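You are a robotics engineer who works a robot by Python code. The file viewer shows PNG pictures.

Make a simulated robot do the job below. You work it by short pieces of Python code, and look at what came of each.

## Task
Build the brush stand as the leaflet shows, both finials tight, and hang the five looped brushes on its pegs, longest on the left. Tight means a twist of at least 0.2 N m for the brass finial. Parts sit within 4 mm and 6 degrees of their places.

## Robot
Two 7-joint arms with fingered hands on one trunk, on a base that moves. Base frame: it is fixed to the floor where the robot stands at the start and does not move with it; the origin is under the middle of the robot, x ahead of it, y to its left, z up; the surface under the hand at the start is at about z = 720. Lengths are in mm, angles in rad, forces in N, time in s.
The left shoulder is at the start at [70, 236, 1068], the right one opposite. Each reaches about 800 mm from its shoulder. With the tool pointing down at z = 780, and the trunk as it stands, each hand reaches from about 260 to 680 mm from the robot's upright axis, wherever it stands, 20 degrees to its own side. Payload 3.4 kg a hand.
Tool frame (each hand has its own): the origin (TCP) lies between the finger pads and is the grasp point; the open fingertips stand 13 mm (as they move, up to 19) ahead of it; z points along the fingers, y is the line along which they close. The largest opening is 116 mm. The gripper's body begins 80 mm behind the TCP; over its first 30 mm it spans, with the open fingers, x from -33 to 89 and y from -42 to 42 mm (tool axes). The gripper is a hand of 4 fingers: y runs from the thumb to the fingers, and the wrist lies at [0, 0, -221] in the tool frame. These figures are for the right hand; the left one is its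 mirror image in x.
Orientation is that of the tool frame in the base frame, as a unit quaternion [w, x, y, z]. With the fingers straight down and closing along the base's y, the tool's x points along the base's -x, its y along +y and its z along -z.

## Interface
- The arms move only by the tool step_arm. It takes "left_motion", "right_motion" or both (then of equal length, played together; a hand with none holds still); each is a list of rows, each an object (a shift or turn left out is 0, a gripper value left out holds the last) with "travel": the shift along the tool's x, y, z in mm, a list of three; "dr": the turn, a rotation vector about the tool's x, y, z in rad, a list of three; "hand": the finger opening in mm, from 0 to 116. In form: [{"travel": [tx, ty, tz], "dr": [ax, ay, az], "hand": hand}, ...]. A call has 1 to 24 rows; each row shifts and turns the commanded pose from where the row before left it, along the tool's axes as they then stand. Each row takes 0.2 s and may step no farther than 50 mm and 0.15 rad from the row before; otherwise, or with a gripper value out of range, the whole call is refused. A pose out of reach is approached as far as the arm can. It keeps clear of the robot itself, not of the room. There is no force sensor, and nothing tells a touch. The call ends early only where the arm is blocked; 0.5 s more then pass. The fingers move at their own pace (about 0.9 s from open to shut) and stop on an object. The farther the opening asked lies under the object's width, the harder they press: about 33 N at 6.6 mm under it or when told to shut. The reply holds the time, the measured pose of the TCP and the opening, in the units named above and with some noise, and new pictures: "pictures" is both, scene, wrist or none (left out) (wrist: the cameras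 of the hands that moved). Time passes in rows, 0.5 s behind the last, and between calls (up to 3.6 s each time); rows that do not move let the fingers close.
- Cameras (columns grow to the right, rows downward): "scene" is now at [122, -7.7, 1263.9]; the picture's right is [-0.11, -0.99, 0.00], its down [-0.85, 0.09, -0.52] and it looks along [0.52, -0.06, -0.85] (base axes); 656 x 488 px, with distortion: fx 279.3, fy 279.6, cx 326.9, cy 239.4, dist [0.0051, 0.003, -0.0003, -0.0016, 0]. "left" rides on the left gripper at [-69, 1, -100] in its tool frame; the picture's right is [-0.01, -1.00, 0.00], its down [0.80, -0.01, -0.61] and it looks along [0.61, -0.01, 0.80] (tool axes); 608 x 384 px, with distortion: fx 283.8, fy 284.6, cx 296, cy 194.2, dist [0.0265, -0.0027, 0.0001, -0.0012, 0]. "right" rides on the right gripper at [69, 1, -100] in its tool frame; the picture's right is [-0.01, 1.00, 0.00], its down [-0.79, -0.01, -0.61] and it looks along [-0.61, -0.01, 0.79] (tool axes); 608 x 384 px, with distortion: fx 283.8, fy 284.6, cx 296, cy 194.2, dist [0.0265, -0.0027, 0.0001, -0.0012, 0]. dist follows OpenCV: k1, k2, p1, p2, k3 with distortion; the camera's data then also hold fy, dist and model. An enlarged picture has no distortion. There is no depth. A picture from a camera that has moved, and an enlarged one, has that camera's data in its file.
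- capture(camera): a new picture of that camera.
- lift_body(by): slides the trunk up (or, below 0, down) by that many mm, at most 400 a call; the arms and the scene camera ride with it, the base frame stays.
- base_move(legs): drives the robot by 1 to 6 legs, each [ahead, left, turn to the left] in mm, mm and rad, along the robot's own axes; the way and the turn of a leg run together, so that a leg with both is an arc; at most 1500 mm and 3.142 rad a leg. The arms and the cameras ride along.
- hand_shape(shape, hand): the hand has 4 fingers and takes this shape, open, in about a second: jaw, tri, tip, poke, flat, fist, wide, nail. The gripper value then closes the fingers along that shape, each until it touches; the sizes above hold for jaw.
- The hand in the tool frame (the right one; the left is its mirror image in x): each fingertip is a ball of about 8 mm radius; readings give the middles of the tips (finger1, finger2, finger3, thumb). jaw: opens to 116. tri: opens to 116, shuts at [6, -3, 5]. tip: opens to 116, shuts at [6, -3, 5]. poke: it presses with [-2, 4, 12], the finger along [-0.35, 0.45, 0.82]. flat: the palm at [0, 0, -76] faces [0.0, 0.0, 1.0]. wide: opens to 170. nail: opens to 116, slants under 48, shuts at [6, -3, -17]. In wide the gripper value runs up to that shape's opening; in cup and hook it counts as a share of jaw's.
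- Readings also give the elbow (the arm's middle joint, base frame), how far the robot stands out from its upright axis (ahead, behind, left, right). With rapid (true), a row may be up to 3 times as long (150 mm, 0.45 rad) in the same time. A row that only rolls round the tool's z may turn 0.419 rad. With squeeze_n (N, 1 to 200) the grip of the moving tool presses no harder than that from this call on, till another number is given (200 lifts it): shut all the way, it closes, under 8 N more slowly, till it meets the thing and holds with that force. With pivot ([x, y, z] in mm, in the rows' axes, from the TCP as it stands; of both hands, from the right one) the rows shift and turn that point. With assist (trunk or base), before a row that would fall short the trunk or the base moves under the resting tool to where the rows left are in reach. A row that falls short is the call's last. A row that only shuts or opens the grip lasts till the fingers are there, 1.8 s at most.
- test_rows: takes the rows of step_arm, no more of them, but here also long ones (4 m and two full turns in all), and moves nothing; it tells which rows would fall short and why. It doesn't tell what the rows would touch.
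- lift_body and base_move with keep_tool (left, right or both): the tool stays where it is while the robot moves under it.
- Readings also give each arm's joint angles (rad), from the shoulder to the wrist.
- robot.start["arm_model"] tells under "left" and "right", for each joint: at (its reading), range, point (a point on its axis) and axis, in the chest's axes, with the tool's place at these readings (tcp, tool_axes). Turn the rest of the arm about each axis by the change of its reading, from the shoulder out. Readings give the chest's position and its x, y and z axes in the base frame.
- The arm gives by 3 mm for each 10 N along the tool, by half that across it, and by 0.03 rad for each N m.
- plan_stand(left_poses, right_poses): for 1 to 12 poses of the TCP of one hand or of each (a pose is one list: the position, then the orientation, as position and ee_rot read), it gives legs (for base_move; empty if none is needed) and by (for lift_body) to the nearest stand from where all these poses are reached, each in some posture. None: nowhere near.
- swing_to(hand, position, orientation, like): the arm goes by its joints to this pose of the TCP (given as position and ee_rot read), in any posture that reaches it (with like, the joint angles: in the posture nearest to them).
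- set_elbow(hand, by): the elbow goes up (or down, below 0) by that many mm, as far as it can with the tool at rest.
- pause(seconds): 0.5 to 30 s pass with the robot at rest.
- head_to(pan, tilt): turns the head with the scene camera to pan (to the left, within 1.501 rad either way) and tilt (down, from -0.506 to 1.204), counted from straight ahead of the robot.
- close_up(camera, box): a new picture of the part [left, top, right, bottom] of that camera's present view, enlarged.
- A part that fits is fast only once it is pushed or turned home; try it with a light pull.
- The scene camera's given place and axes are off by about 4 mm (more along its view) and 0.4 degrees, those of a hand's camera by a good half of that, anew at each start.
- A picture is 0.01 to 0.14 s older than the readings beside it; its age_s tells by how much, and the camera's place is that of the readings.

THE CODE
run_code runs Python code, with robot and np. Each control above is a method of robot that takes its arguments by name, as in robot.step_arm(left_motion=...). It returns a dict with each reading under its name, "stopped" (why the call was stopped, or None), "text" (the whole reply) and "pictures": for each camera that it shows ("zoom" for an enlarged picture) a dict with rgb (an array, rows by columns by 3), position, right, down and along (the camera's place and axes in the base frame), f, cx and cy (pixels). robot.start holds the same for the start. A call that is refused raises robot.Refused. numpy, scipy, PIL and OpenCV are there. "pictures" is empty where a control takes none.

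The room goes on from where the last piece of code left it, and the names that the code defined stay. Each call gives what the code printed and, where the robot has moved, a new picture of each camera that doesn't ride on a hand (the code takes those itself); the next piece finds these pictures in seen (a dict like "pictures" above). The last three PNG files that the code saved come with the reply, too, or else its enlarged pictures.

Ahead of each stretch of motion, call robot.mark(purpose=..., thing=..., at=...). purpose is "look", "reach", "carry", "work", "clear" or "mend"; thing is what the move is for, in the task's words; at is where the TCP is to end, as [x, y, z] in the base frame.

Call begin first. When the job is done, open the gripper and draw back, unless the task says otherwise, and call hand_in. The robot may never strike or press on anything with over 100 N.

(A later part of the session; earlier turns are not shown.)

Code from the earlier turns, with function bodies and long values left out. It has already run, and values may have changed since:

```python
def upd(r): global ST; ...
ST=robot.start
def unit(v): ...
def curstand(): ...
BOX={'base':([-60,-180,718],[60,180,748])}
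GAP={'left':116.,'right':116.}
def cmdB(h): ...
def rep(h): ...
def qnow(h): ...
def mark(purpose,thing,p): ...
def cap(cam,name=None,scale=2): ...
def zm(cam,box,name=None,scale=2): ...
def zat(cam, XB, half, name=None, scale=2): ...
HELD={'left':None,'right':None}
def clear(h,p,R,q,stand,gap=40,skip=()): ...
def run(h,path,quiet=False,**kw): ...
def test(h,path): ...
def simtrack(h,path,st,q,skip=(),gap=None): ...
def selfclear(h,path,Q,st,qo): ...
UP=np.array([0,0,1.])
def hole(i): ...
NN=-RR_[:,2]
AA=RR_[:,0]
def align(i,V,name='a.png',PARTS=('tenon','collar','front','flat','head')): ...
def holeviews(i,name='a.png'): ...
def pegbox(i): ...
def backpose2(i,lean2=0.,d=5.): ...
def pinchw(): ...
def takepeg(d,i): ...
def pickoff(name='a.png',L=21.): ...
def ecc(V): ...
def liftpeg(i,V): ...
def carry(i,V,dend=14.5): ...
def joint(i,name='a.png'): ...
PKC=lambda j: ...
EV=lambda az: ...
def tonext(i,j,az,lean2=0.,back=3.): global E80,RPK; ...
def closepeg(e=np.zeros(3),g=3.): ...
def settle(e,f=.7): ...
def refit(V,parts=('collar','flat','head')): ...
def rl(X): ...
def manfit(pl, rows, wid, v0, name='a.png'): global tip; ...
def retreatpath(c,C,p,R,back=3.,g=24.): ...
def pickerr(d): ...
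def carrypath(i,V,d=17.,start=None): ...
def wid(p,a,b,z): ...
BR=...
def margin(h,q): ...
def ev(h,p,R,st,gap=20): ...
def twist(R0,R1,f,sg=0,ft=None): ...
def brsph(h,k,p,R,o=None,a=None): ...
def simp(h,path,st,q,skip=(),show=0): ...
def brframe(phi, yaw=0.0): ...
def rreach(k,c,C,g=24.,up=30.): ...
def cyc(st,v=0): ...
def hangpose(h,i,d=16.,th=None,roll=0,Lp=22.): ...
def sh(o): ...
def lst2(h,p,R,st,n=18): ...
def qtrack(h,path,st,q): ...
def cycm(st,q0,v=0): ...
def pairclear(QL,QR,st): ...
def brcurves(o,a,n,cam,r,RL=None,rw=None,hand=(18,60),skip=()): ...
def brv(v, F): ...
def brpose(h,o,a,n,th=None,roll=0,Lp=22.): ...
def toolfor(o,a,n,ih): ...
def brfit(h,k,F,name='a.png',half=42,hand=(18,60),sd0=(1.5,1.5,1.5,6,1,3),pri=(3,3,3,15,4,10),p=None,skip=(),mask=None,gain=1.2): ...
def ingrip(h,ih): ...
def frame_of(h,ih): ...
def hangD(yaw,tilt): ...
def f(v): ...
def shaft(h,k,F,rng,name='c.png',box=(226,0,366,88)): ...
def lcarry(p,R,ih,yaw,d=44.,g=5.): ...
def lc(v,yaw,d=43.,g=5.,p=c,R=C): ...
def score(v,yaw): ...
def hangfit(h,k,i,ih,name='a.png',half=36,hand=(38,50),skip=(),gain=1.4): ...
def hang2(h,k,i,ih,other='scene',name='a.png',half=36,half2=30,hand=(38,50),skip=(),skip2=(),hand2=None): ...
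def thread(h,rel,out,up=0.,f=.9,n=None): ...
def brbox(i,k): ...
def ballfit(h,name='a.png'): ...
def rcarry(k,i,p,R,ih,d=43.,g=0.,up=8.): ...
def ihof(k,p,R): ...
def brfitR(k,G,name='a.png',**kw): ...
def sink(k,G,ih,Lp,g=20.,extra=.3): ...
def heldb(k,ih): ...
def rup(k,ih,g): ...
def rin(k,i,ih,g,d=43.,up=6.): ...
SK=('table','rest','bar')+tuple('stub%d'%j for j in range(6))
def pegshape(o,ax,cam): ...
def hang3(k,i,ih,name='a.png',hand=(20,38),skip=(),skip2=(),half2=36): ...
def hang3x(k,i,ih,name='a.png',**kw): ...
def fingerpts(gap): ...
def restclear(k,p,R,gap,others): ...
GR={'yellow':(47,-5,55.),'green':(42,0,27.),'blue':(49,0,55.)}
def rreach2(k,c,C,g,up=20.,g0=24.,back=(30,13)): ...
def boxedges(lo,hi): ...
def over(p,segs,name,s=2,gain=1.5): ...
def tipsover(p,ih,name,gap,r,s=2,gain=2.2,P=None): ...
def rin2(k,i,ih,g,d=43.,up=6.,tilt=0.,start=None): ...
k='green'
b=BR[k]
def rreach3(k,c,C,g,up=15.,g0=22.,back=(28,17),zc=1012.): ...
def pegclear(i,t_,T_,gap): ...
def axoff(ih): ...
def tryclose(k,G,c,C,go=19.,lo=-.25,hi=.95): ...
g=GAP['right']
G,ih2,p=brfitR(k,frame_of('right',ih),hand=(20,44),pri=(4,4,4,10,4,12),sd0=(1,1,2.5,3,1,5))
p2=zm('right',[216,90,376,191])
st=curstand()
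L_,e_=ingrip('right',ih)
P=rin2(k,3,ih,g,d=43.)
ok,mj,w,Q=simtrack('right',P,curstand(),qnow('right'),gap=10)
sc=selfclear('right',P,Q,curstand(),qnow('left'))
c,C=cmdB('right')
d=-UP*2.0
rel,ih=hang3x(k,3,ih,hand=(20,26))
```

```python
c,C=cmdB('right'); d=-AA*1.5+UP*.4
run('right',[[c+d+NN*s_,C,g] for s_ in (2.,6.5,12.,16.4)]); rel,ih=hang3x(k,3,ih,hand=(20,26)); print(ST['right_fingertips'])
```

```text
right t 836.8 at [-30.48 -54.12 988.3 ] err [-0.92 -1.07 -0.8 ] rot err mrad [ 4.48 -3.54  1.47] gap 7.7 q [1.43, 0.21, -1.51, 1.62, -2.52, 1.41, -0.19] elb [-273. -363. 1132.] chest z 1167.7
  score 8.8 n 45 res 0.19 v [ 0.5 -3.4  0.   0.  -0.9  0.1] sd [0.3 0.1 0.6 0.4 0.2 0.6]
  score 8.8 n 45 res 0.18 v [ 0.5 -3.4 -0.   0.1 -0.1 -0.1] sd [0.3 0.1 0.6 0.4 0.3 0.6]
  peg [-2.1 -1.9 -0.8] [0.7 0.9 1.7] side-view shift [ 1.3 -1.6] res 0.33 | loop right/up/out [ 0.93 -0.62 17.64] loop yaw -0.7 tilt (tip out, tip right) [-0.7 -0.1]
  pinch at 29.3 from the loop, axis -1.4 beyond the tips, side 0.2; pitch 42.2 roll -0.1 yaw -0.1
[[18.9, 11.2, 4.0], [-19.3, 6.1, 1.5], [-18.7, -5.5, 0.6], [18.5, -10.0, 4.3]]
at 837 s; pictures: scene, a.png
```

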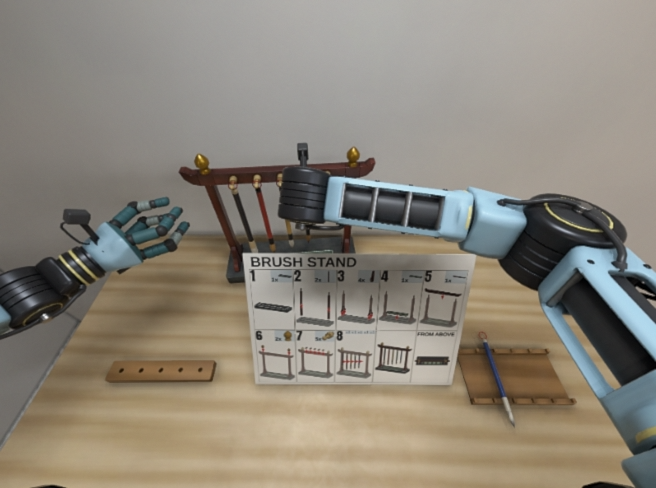

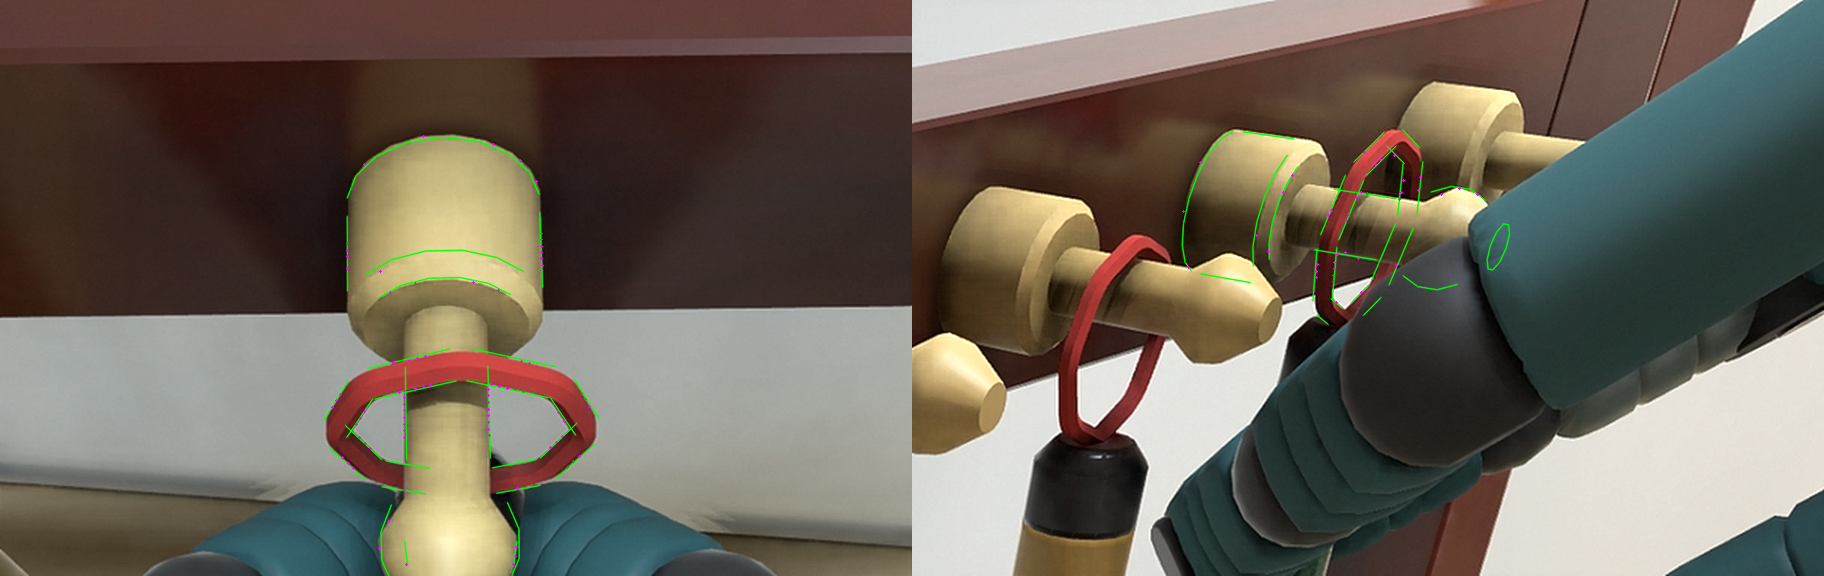

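```python
c,C=cmdB('right'); d=-UP*3.9+NN*.5-AA*.5
run('right',[[c+d*.6,C,g],[c+d,C,g]]); zat('left',hole(3)-NN*20-UP*8,36,'b.png')
mark('clear','green brush',c+d-NN*32+UP*8); run('right',[[c+d,C,20.]]*2); HELD['right']=None; brbox(3,k)
zat('left',hole(3)-NN*20-UP*8,36,'a.png'); cap('right','c.png');
```

```text
right t 837.5 at [-29.1  -53.59 985.  ] err [ 0.01 -1.08 -0.2 ] rot err mrad [ 4.48 -3.54  1.47] gap 7.7 q [1.43, 0.21, -1.52, 1.62, -2.53, 1.41, -0.19] elb [-275. -367. 1130.] chest z 1167.7
right t 838.7 at [-29.02 -53.7  984.6 ] err [ 0.1  -1.19 -0.6 ] rot err mrad [ 4.44 -5.36  1.39] gap 19.9 q [1.43, 0.21, -1.52, 1.62, -2.53, 1.41, -0.19] elb [-275. -367. 1130.] chest z 1167.7
at 839 s; pictures: scene, b.png, a.png, c.png
```

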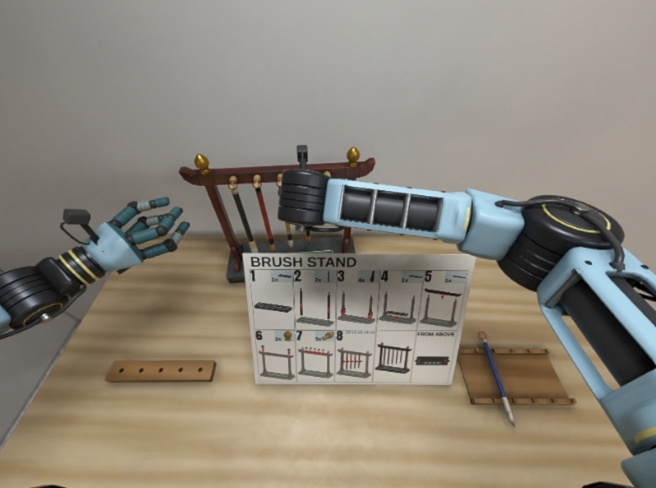

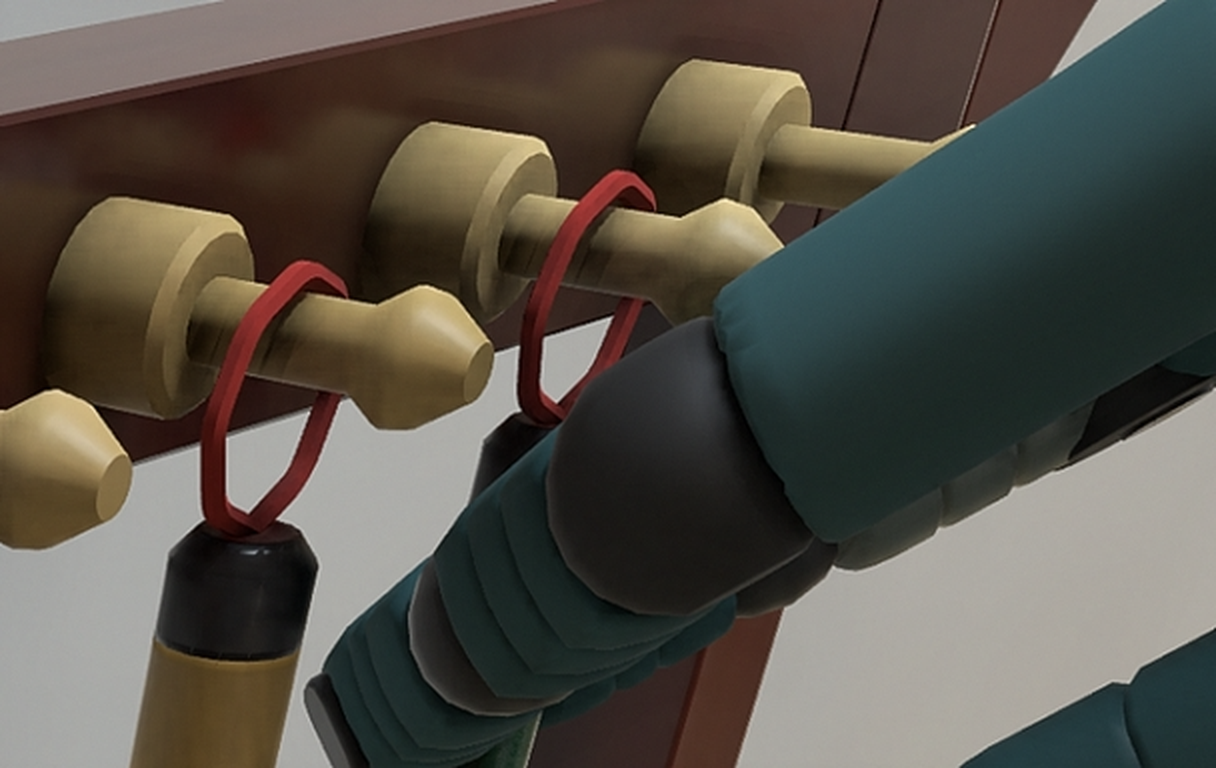

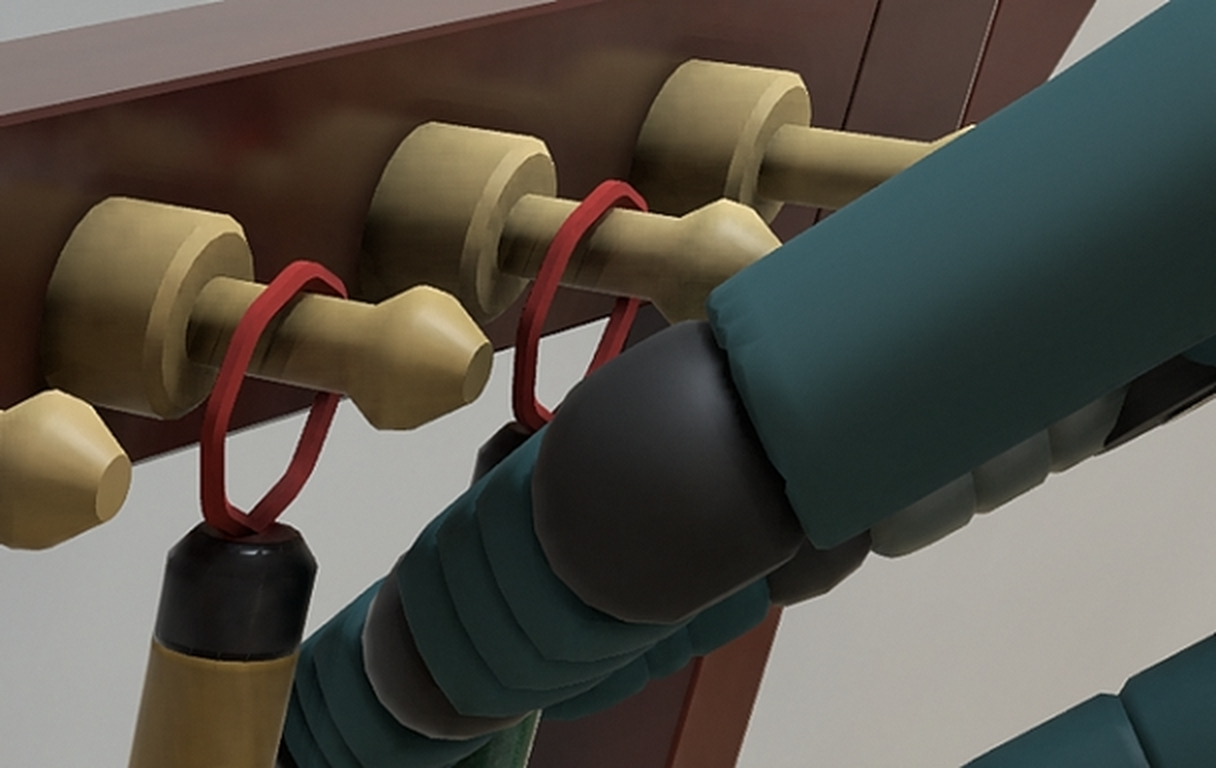

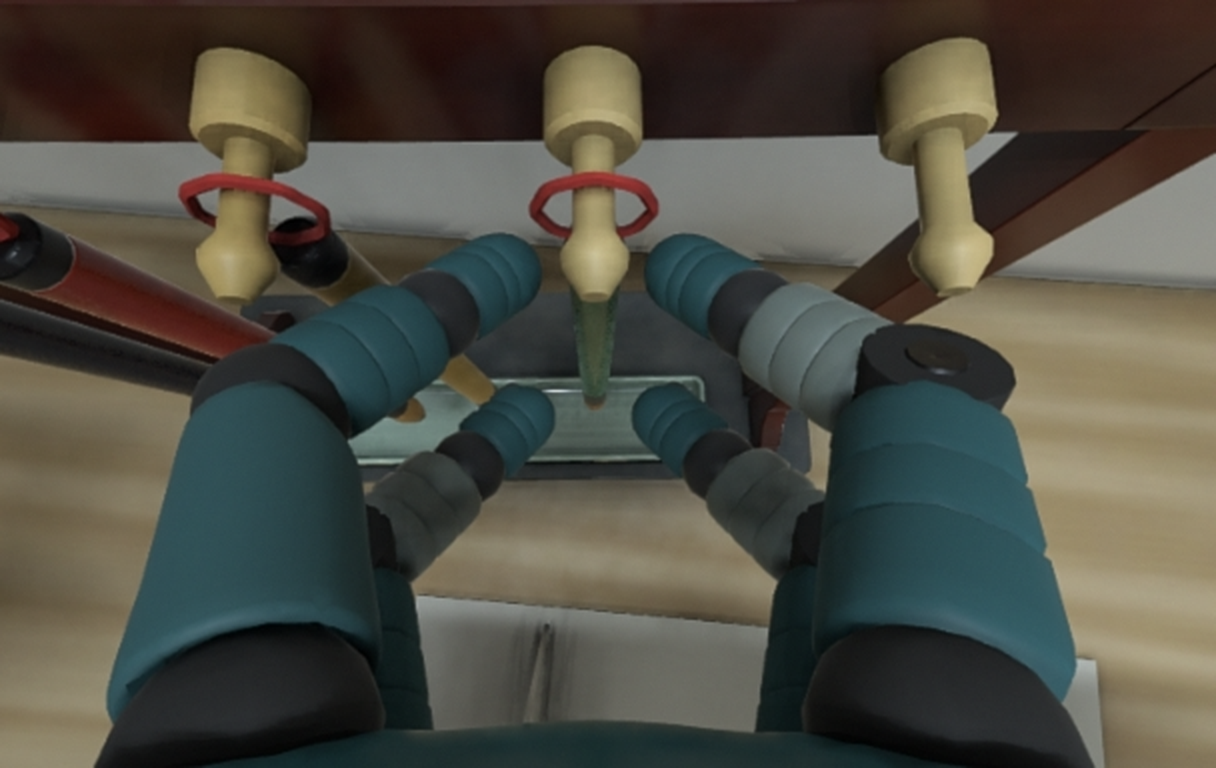

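```python
k='blue'; b=BR[k]; c,C=cmdB('right'); st=curstand(); q=qnow('right'); GR[k]=(48,0,57.)
pk,Rk=brpose('right',b['o'],b['a'],b['n'],*GR[k]); print(restclear(k,pk,Rk,18,[]))
path=rreach3(k,c,C,18.,up=14.,g0=20.,back=(34,3),zc=1008.)
Q=simp('right',path,st,q,skip=SK); print(selfclear('right',path,Q,st,qnow('left')))
for i,((p_,R_,g_),qq) in enumerate(zip(path,Q)):
    d=clear('right',p_,R_,qq,st,g_,SK); d={a:v[0] for a,v in d.items() if v[0]<25}
    if d: print(i,p_.round(),d)
ih_=ihof(k,pk,Rk)
for dd,u in ((42,0),(17,0),(17,-5)):
    t_,T_=toolfor(hole(4)-NN*dd+UP*u,-UP,-NN,ih_); print(dd,u,{a:v[0] for a,v in clear('right',t_,T_,None,st,19 if u else 8,SK).items() if v[0]<30})
```

```text
{'rest': 3.4, 'bar': 6.7, 'stub': 1.7, 'table': 7.4}
right 22 ok True margin 0.13 maxstep 0.16 {'leaf': (23, 'hand', 1), 'rail2': (18, 'hand', 0), 'peg4': (15, 'hand', 0), 'peg3': (10, 'hand', 0), 'peg2': (13, 'hand', 0), 'br2': (13, 'hand', 0), 'br3': (1, 'hand', 0)} end [ 1.1   0.89 -1.68  1.21 -1.42  1.82 -1.25]
{'trunk': 999, 'own': 999, 'other': 999, 'hand-other': 165}
0 [-41. -54. 986.] {'rail2': 18, 'peg4': 15, 'peg3': 10, 'peg2': 13, 'br2': 13, 'br3': 1}
1 [-63. -56. 988.] {'leaf': 23, 'peg3': 22, 'br2': 22, 'br3': 16}
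2 [-68. -84. 994.] {'peg4': 22, 'peg3': 21, 'br3': 21}
42 0 {'leaf': 14, 'br3': 24}
17 0 {'postR': 29, 'rail1': 29, 'rail2': 25, 'peg4': 18, 'peg3': 14, 'br3': 13}
17 -5 {'leaf': 29, 'postR': 24, 'rail2': 29, 'peg4': 23, 'peg3': 16, 'br3': 10}
at 839 s; pictures: none, as the robot has not moved
```

```python
assert test('right',path)
mark('clear','green brush',path[1][0]); run('right',path[:2],quiet=True)
mark('reach','blue brush',path[-1][0]); run('right',path[2:])
G,ih,p=brfitR(k,(b['o'],b['a'],b['n']),hand=(20,50),pri=(3,4,2,10,1.5,1),sd0=(2,2,1.5,3,.7,.5)); ingrip('right',ih); print(G[0].round(1),G[1].round(3))
p2=zm('right',[176,0,416,152]); over(p2,boxedges(*BOX['stub1'])+boxedges(*BOX['stub2'])+boxedges(*BOX['bar']),'b.png'); cap('left','c.png');
```

```text
every row is in reach
right t 844.9 at [-288.21 -465.32  764.  ] err [ 0.14 -3.83 -3.84] rot err mrad [ 1.38 -2.01  2.84] gap 19.0 q [1.06, 0.89, -1.64, 1.2, -1.44, 1.81, -1.26] elb [-377. -529. 1075.] chest z 1172.4
  score 4.5 n 39 res 0.28 v [-2.4 -4.6  1.   1.5 -0.4 -1. ] sd [0.7 0.2 0.5 1.4 0.3 0.8]
  pinch at 56.6 from the loop, axis 12.8 beyond the tips, side 0.3; pitch 48.9 roll -1.6 yaw -0.5
[-224.7 -466.1  737.4] [-1.    0.01 -0.02]
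at 845 s; pictures: scene, a.png, b.png, c.png
```

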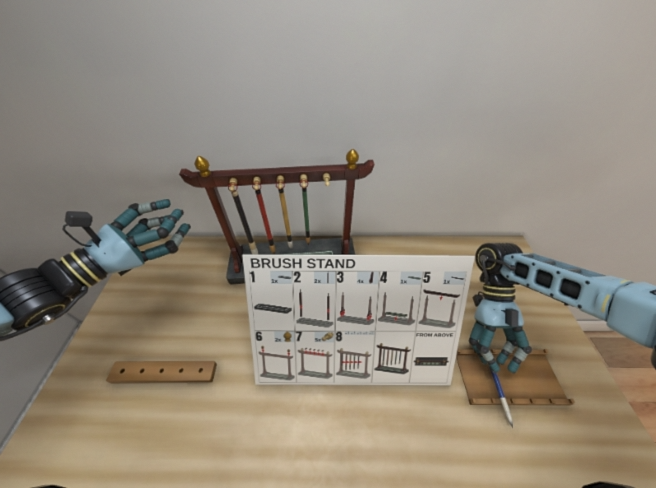

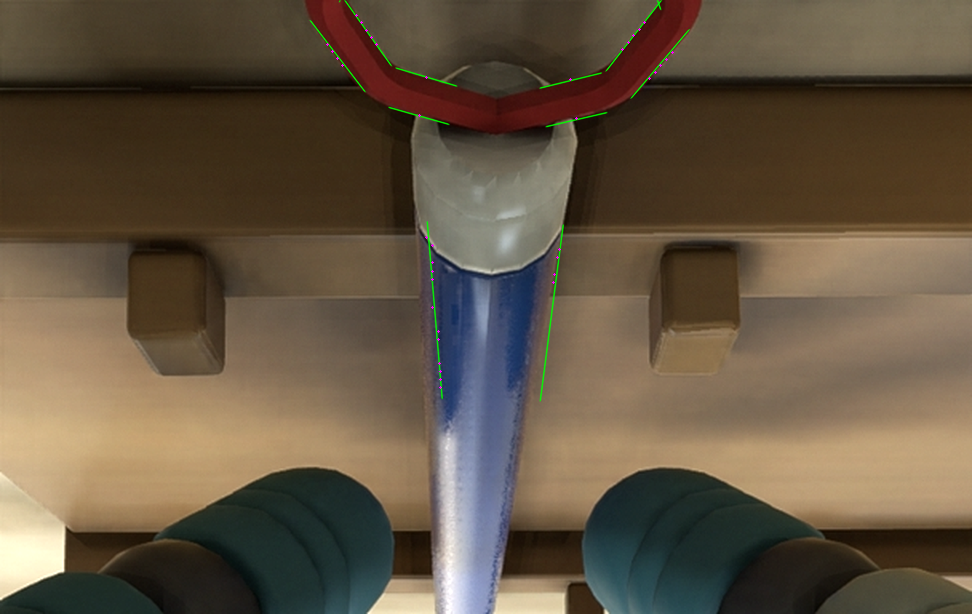

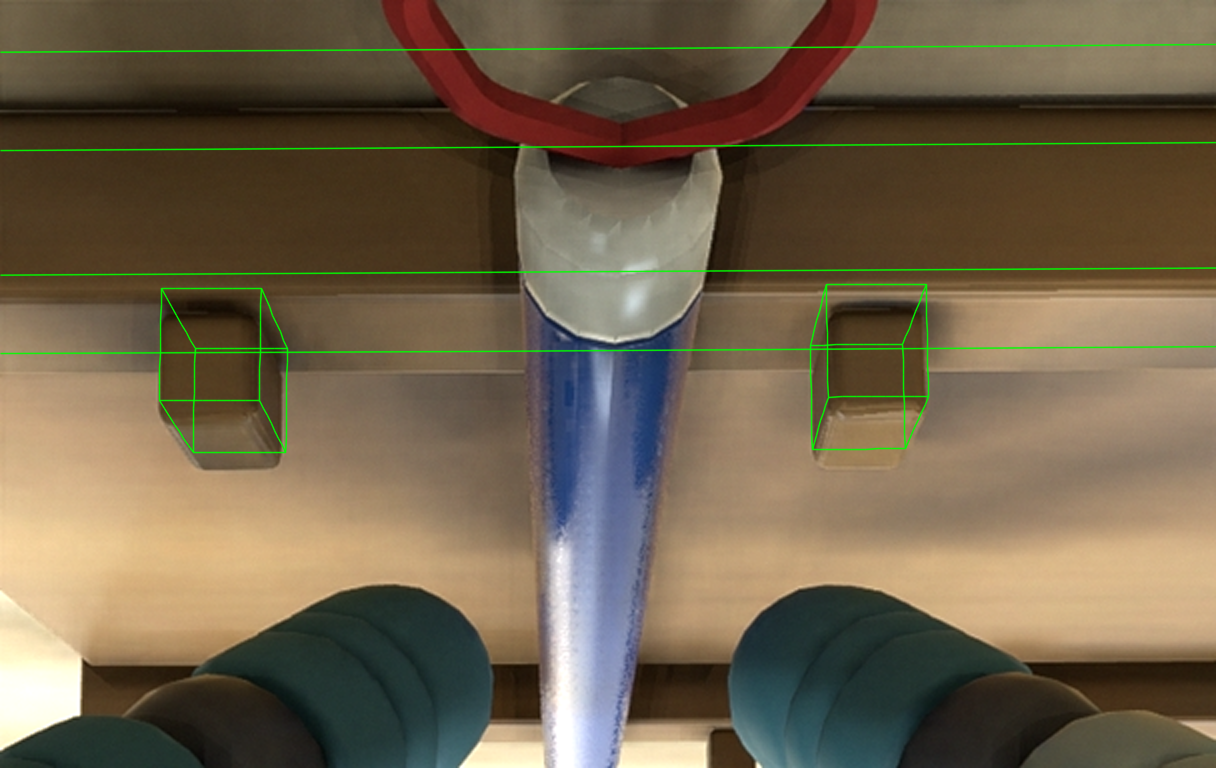

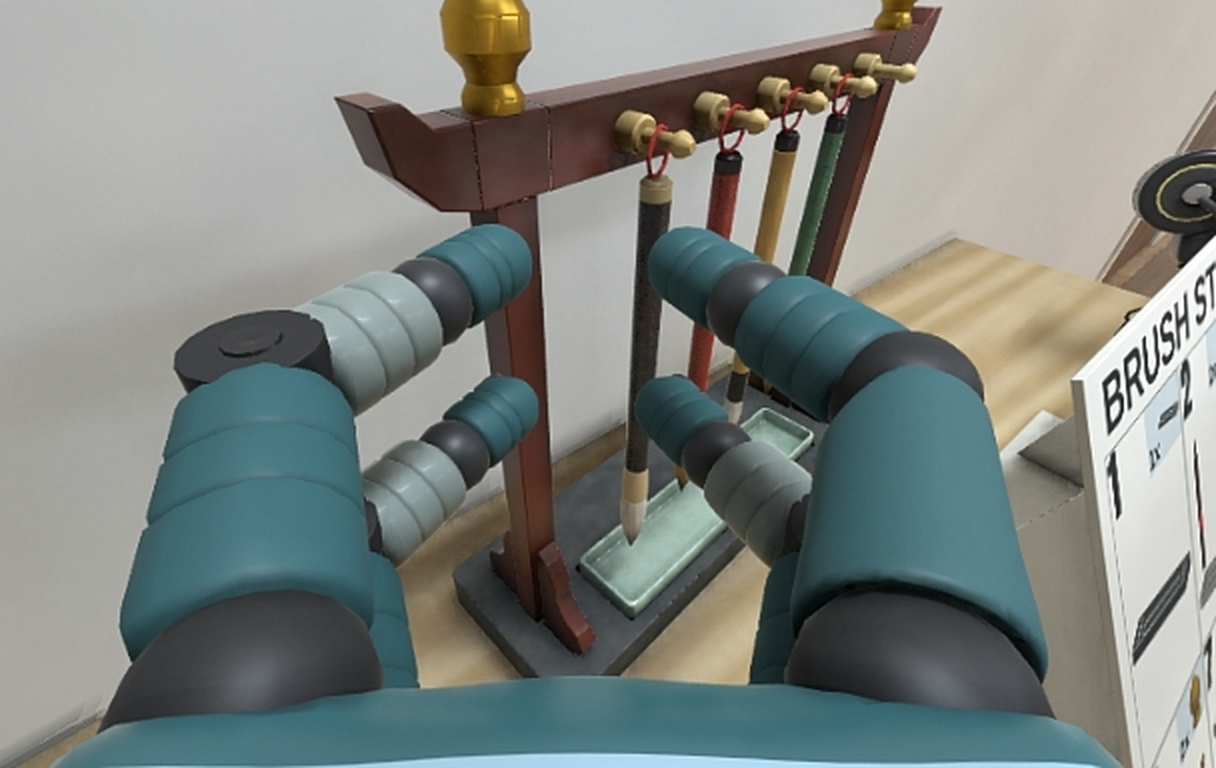

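```python
BR[k]['o']=np.array([-224.5,-466.1,736.5]); BR[k]['a']=unit(np.array([-1,.03,0])); b=BR[k]
pk,Rk=brpose('right',b['o'],b['a'],b['n'],*GR[k]); print(restclear(k,pk,Rk,18,[]))
c,C=cmdB('right'); d=np.array([0.3,0.,-11.8]); run('right',[[c+d*[1,1,.55],C,18.],[c+d,C,18.]])
G,ih,p=brfitR(k,(np.array([-224.5,-466.1,737.5]),b['a'],UP),hand=(20,50),pri=(3,4,3,10,1,.7),sd0=(1.5,2,1.5,3,.5,.3)); ingrip('right',ih); print(G[0].round(1),G[1].round(3))
p2=zm('right',[216,70,376,171]); tipsover(p2,ih,'b.png',19.,b['r']); print(ST['right_fingertips'])
```

```text
{'rest': 3.5, 'bar': 7.7, 'stub': 2.5, 'table': 7.5}
right t 845.7 at [-289.07 -463.3   753.8 ] err [-1.01 -1.81 -2.24] rot err mrad [ 1.5  -0.18  2.79] gap 19.0 q [1.04, 0.86, -1.65, 1.16, -1.45, 1.8, -1.27] elb [-374. -524. 1072.] chest z 1172.4
  score 9.2 n 77 res 0.14 v [ 1.2 -0.5 -0.4  0.  -0.  -0. ] sd [0.3 0.  0.2 0.4 0.1 0.4]
  pinch at 58.5 from the loop, axis 0.9 beyond the tips, side 0.9; pitch 47.9 roll -0.1 yaw -1.8
[-223.3 -466.6  737.1] [-1.    0.03 -0.  ]
[278. 516.]
[947. 511.]
[629. 497.]
[[18.5, 17.1, 4.0], [-18.8, 17.0, 4.8], [-18.7, -17.2, 4.3], [19.6, -16.6, 4.8]]
at 846 s; pictures: scene, a.png, b.png
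```

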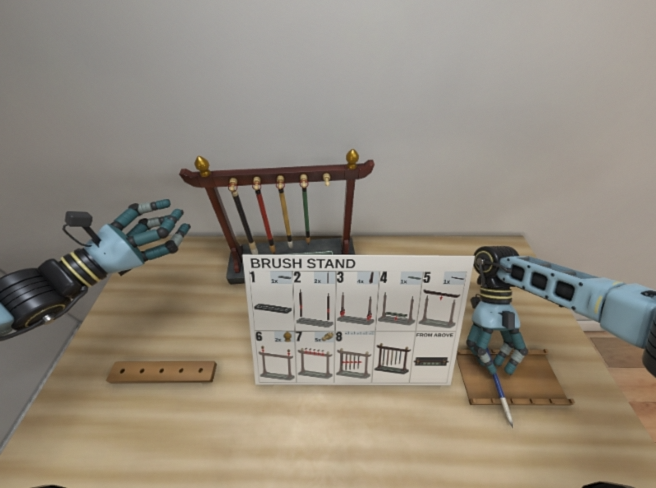

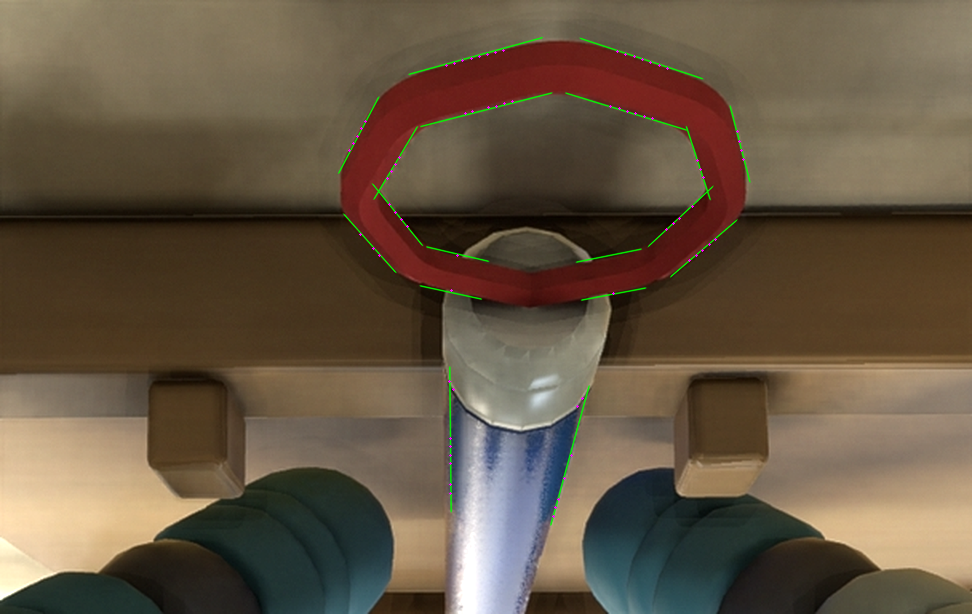

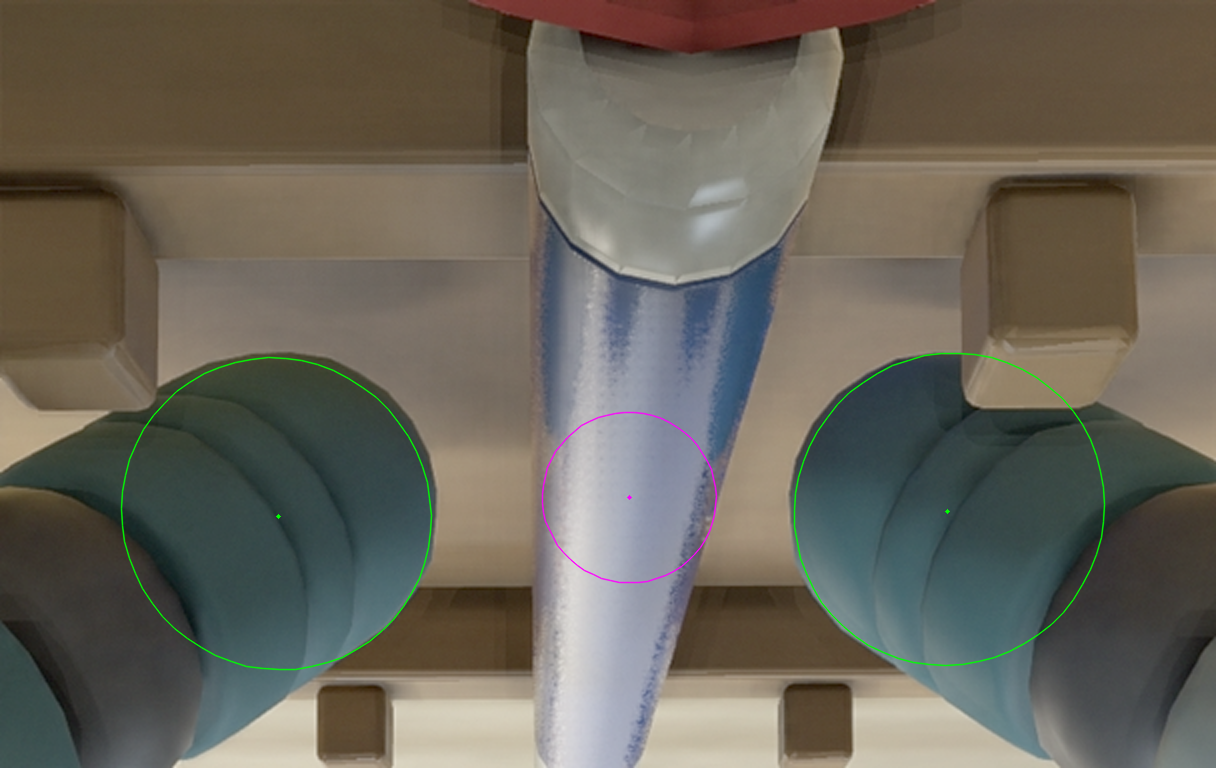

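```python
c,C=cmdB('right'); c=c+np.array([.5,-1.2,-2.0]); run('right',[[c,C,18.]]*2); G,ih=tryclose(k,G,c,C,go=18.,lo=-.25,hi=.8)
```

```text
right t 846.3 at [-287.77 -464.17  752.9 ] err [-0.21 -1.48 -1.14] rot err mrad [ 1.38 -2.01  2.84] gap 19.0 q [1.04, 0.86, -1.65, 1.15, -1.45, 1.8, -1.28] elb [-373. -525. 1072.] chest z 1172.4
  score 8.9 n 71 res 0.17 v [-1.   0.4  0.4  0.  -0.1  0.3] sd [0.3 0.  0.2 0.4 0.1 0.4]
  pinch at 57.6 from the loop, axis -1.0 beyond the tips, side 0.0; pitch 47.5 roll -0.1 yaw -1.9
[276. 516.]
[949. 511.]
[613. 532.]
at 846 s; pictures: scene, a.png, b.png
```

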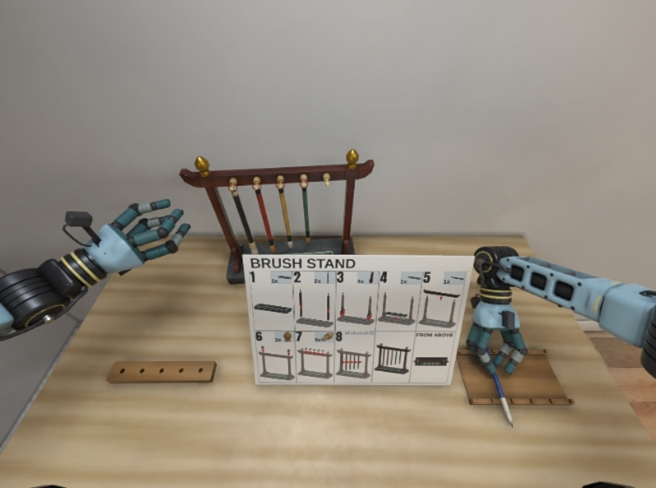

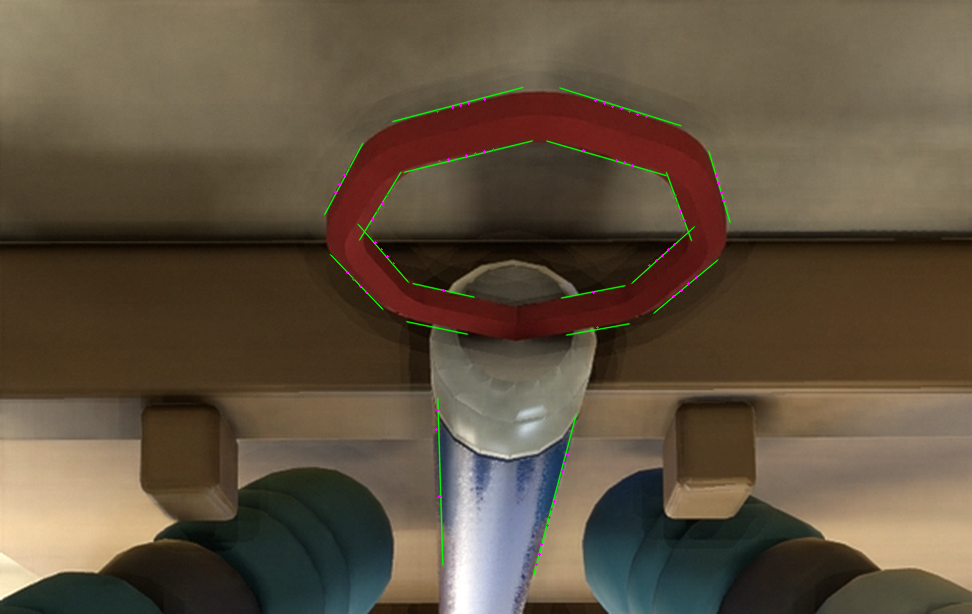

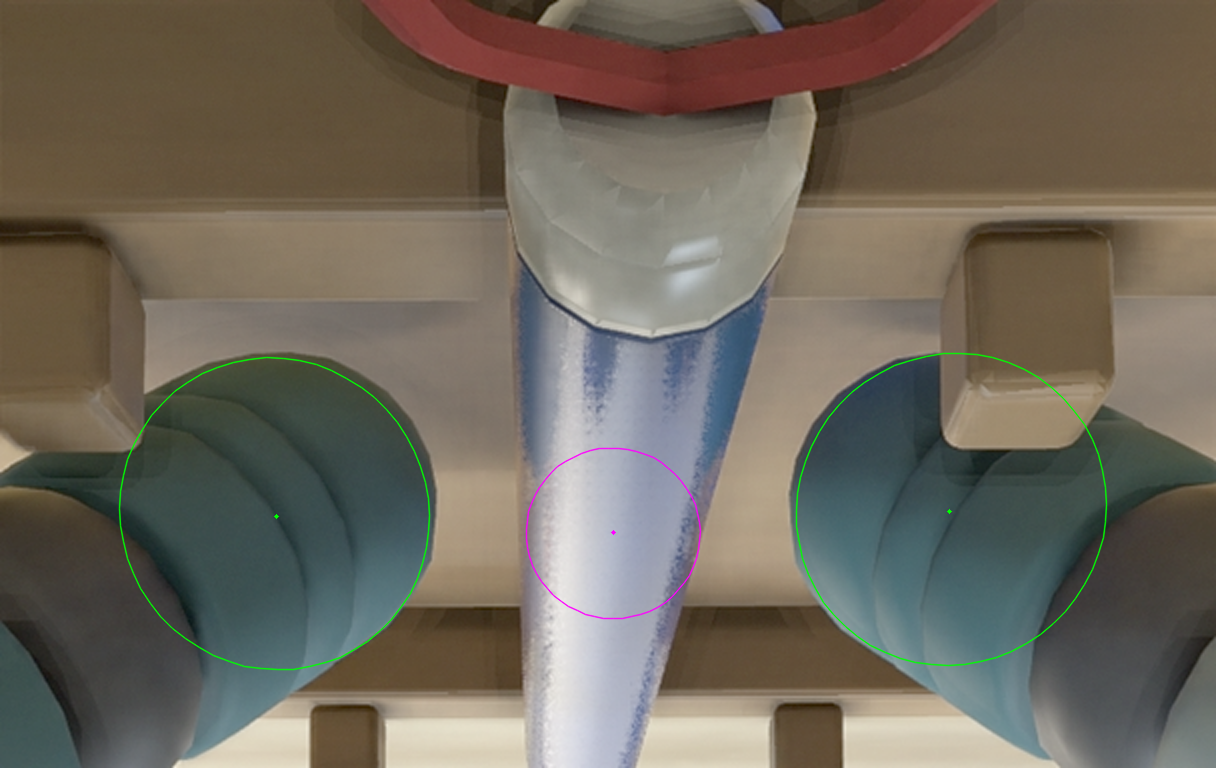

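```python
c,C=cmdB('right'); c=c+UP*1.2; run('right',[[c,C,18.]],quiet=True); upd(robot.pause(seconds=.8)); rep('right'); G,ih=tryclose(k,G,c,C,go=18.,lo=-.3,hi=.95)
```

```text
right t 847.6 at [-287.93 -463.84  753.3 ] err [-0.37 -1.15 -1.94] rot err mrad [ 1.38 -2.01  2.84] gap 19.0 q [1.04, 0.86, -1.65, 1.15, -1.45, 1.8, -1.27] elb [-373. -525. 1072.] chest z 1172.4
  score 9.4 n 76 res 0.18 v [-0.   0.  -0.1  0.   0.  -0. ] sd [0.3 0.  0.2 0.4 0.1 0.4]
  pinch at 57.8 from the loop, axis -0.7 beyond the tips, side 0.4; pitch 47.6 roll -0.1 yaw -1.9
[276. 516.]
[949. 511.]
[620. 526.]
at 848 s; pictures: scene, a.png, b.png
```

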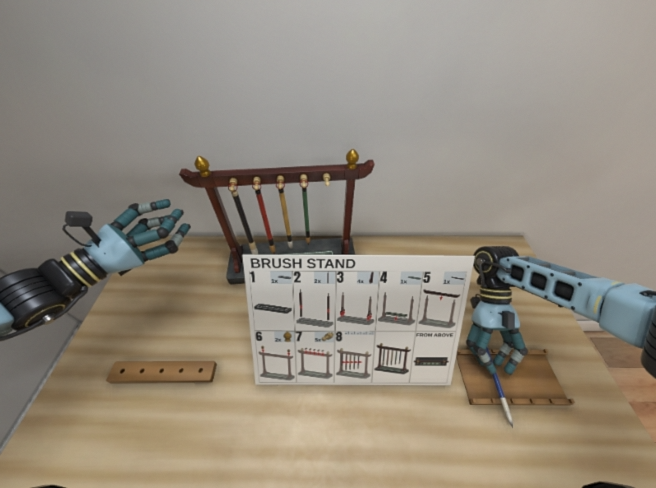

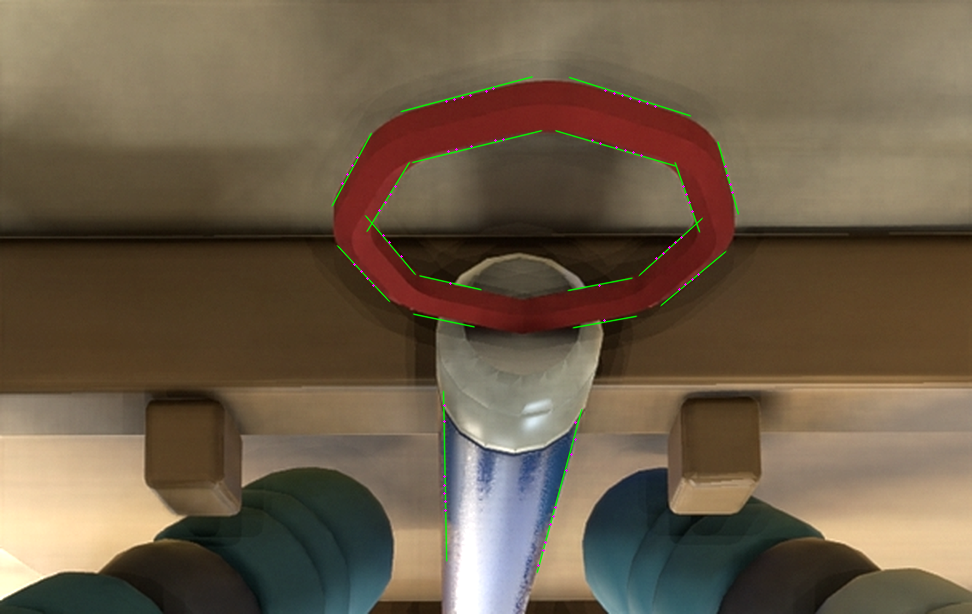

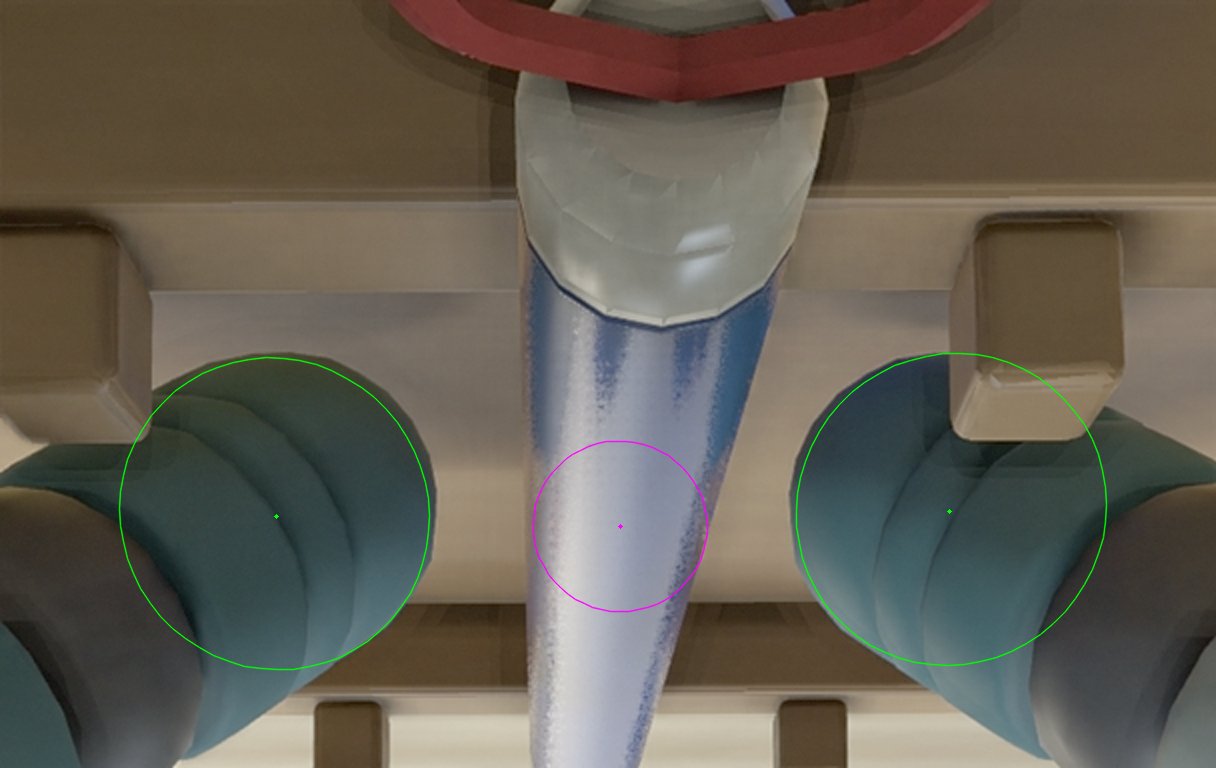

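```python
c,C=cmdB('right'); c=c+UP*.4; run('right',[[c,C,18.]],quiet=True); upd(robot.pause(seconds=.6)); rep('right'); G,ih=tryclose(k,G,c,C,go=18.,lo=-.3,hi=.95)
```

```text
right t 848.6 at [-287.34 -464.02  753.8 ] err [ 0.21 -1.33 -1.84] rot err mrad [ 1.38 -2.01  2.84] gap 19.0 q [1.04, 0.86, -1.65, 1.16, -1.45, 1.8, -1.27] elb [-372. -524. 1072.] chest z 1172.4
  score 9.4 n 83 res 0.14 v [ 0.7  0.9  1.8 -0.1 -0.  -0.1] sd [0.3 0.  0.2 0.4 0.1 0.4]
  pinch at 57.8 from the loop, axis 0.1 beyond the tips, side 0.6; pitch 47.7 roll -0.1 yaw -1.9
[276. 516.]
[949. 511.]
[623. 511.]
right t 850.1 at [-287.42 -463.81  753.3 ] err [ 0.14 -1.12 -1.64] rot err mrad [ 1.38 -2.01  2.84] gap 6.8 q [1.04, 0.86, -1.65, 1.16, -1.45, 1.8, -1.27] elb [-372. -522. 1072.] chest z 1172.4
[[19.6, 11.9, 4.3], [-18.8, 4.5, 1.2], [-18.9, -5.9, 2.6], [18.5, -7.9, 3.1]]
  score 8.4 n 69 res 0.17 v [ 0.8 -0.7  0.9 -0.8  0.2 -0.7] sd [0.3 0.1 0.2 0.4 0.2 0.5]
  pinch at 58.8 from the loop, axis -0.5 beyond the tips, side 1.6; pitch 48.4 roll 0.6 yaw -1.7
[416. 515.]
[808. 512.]
[644. 522.]
CLOSED
at 850 s; pictures: scene, b.png, a.png, c.png
```

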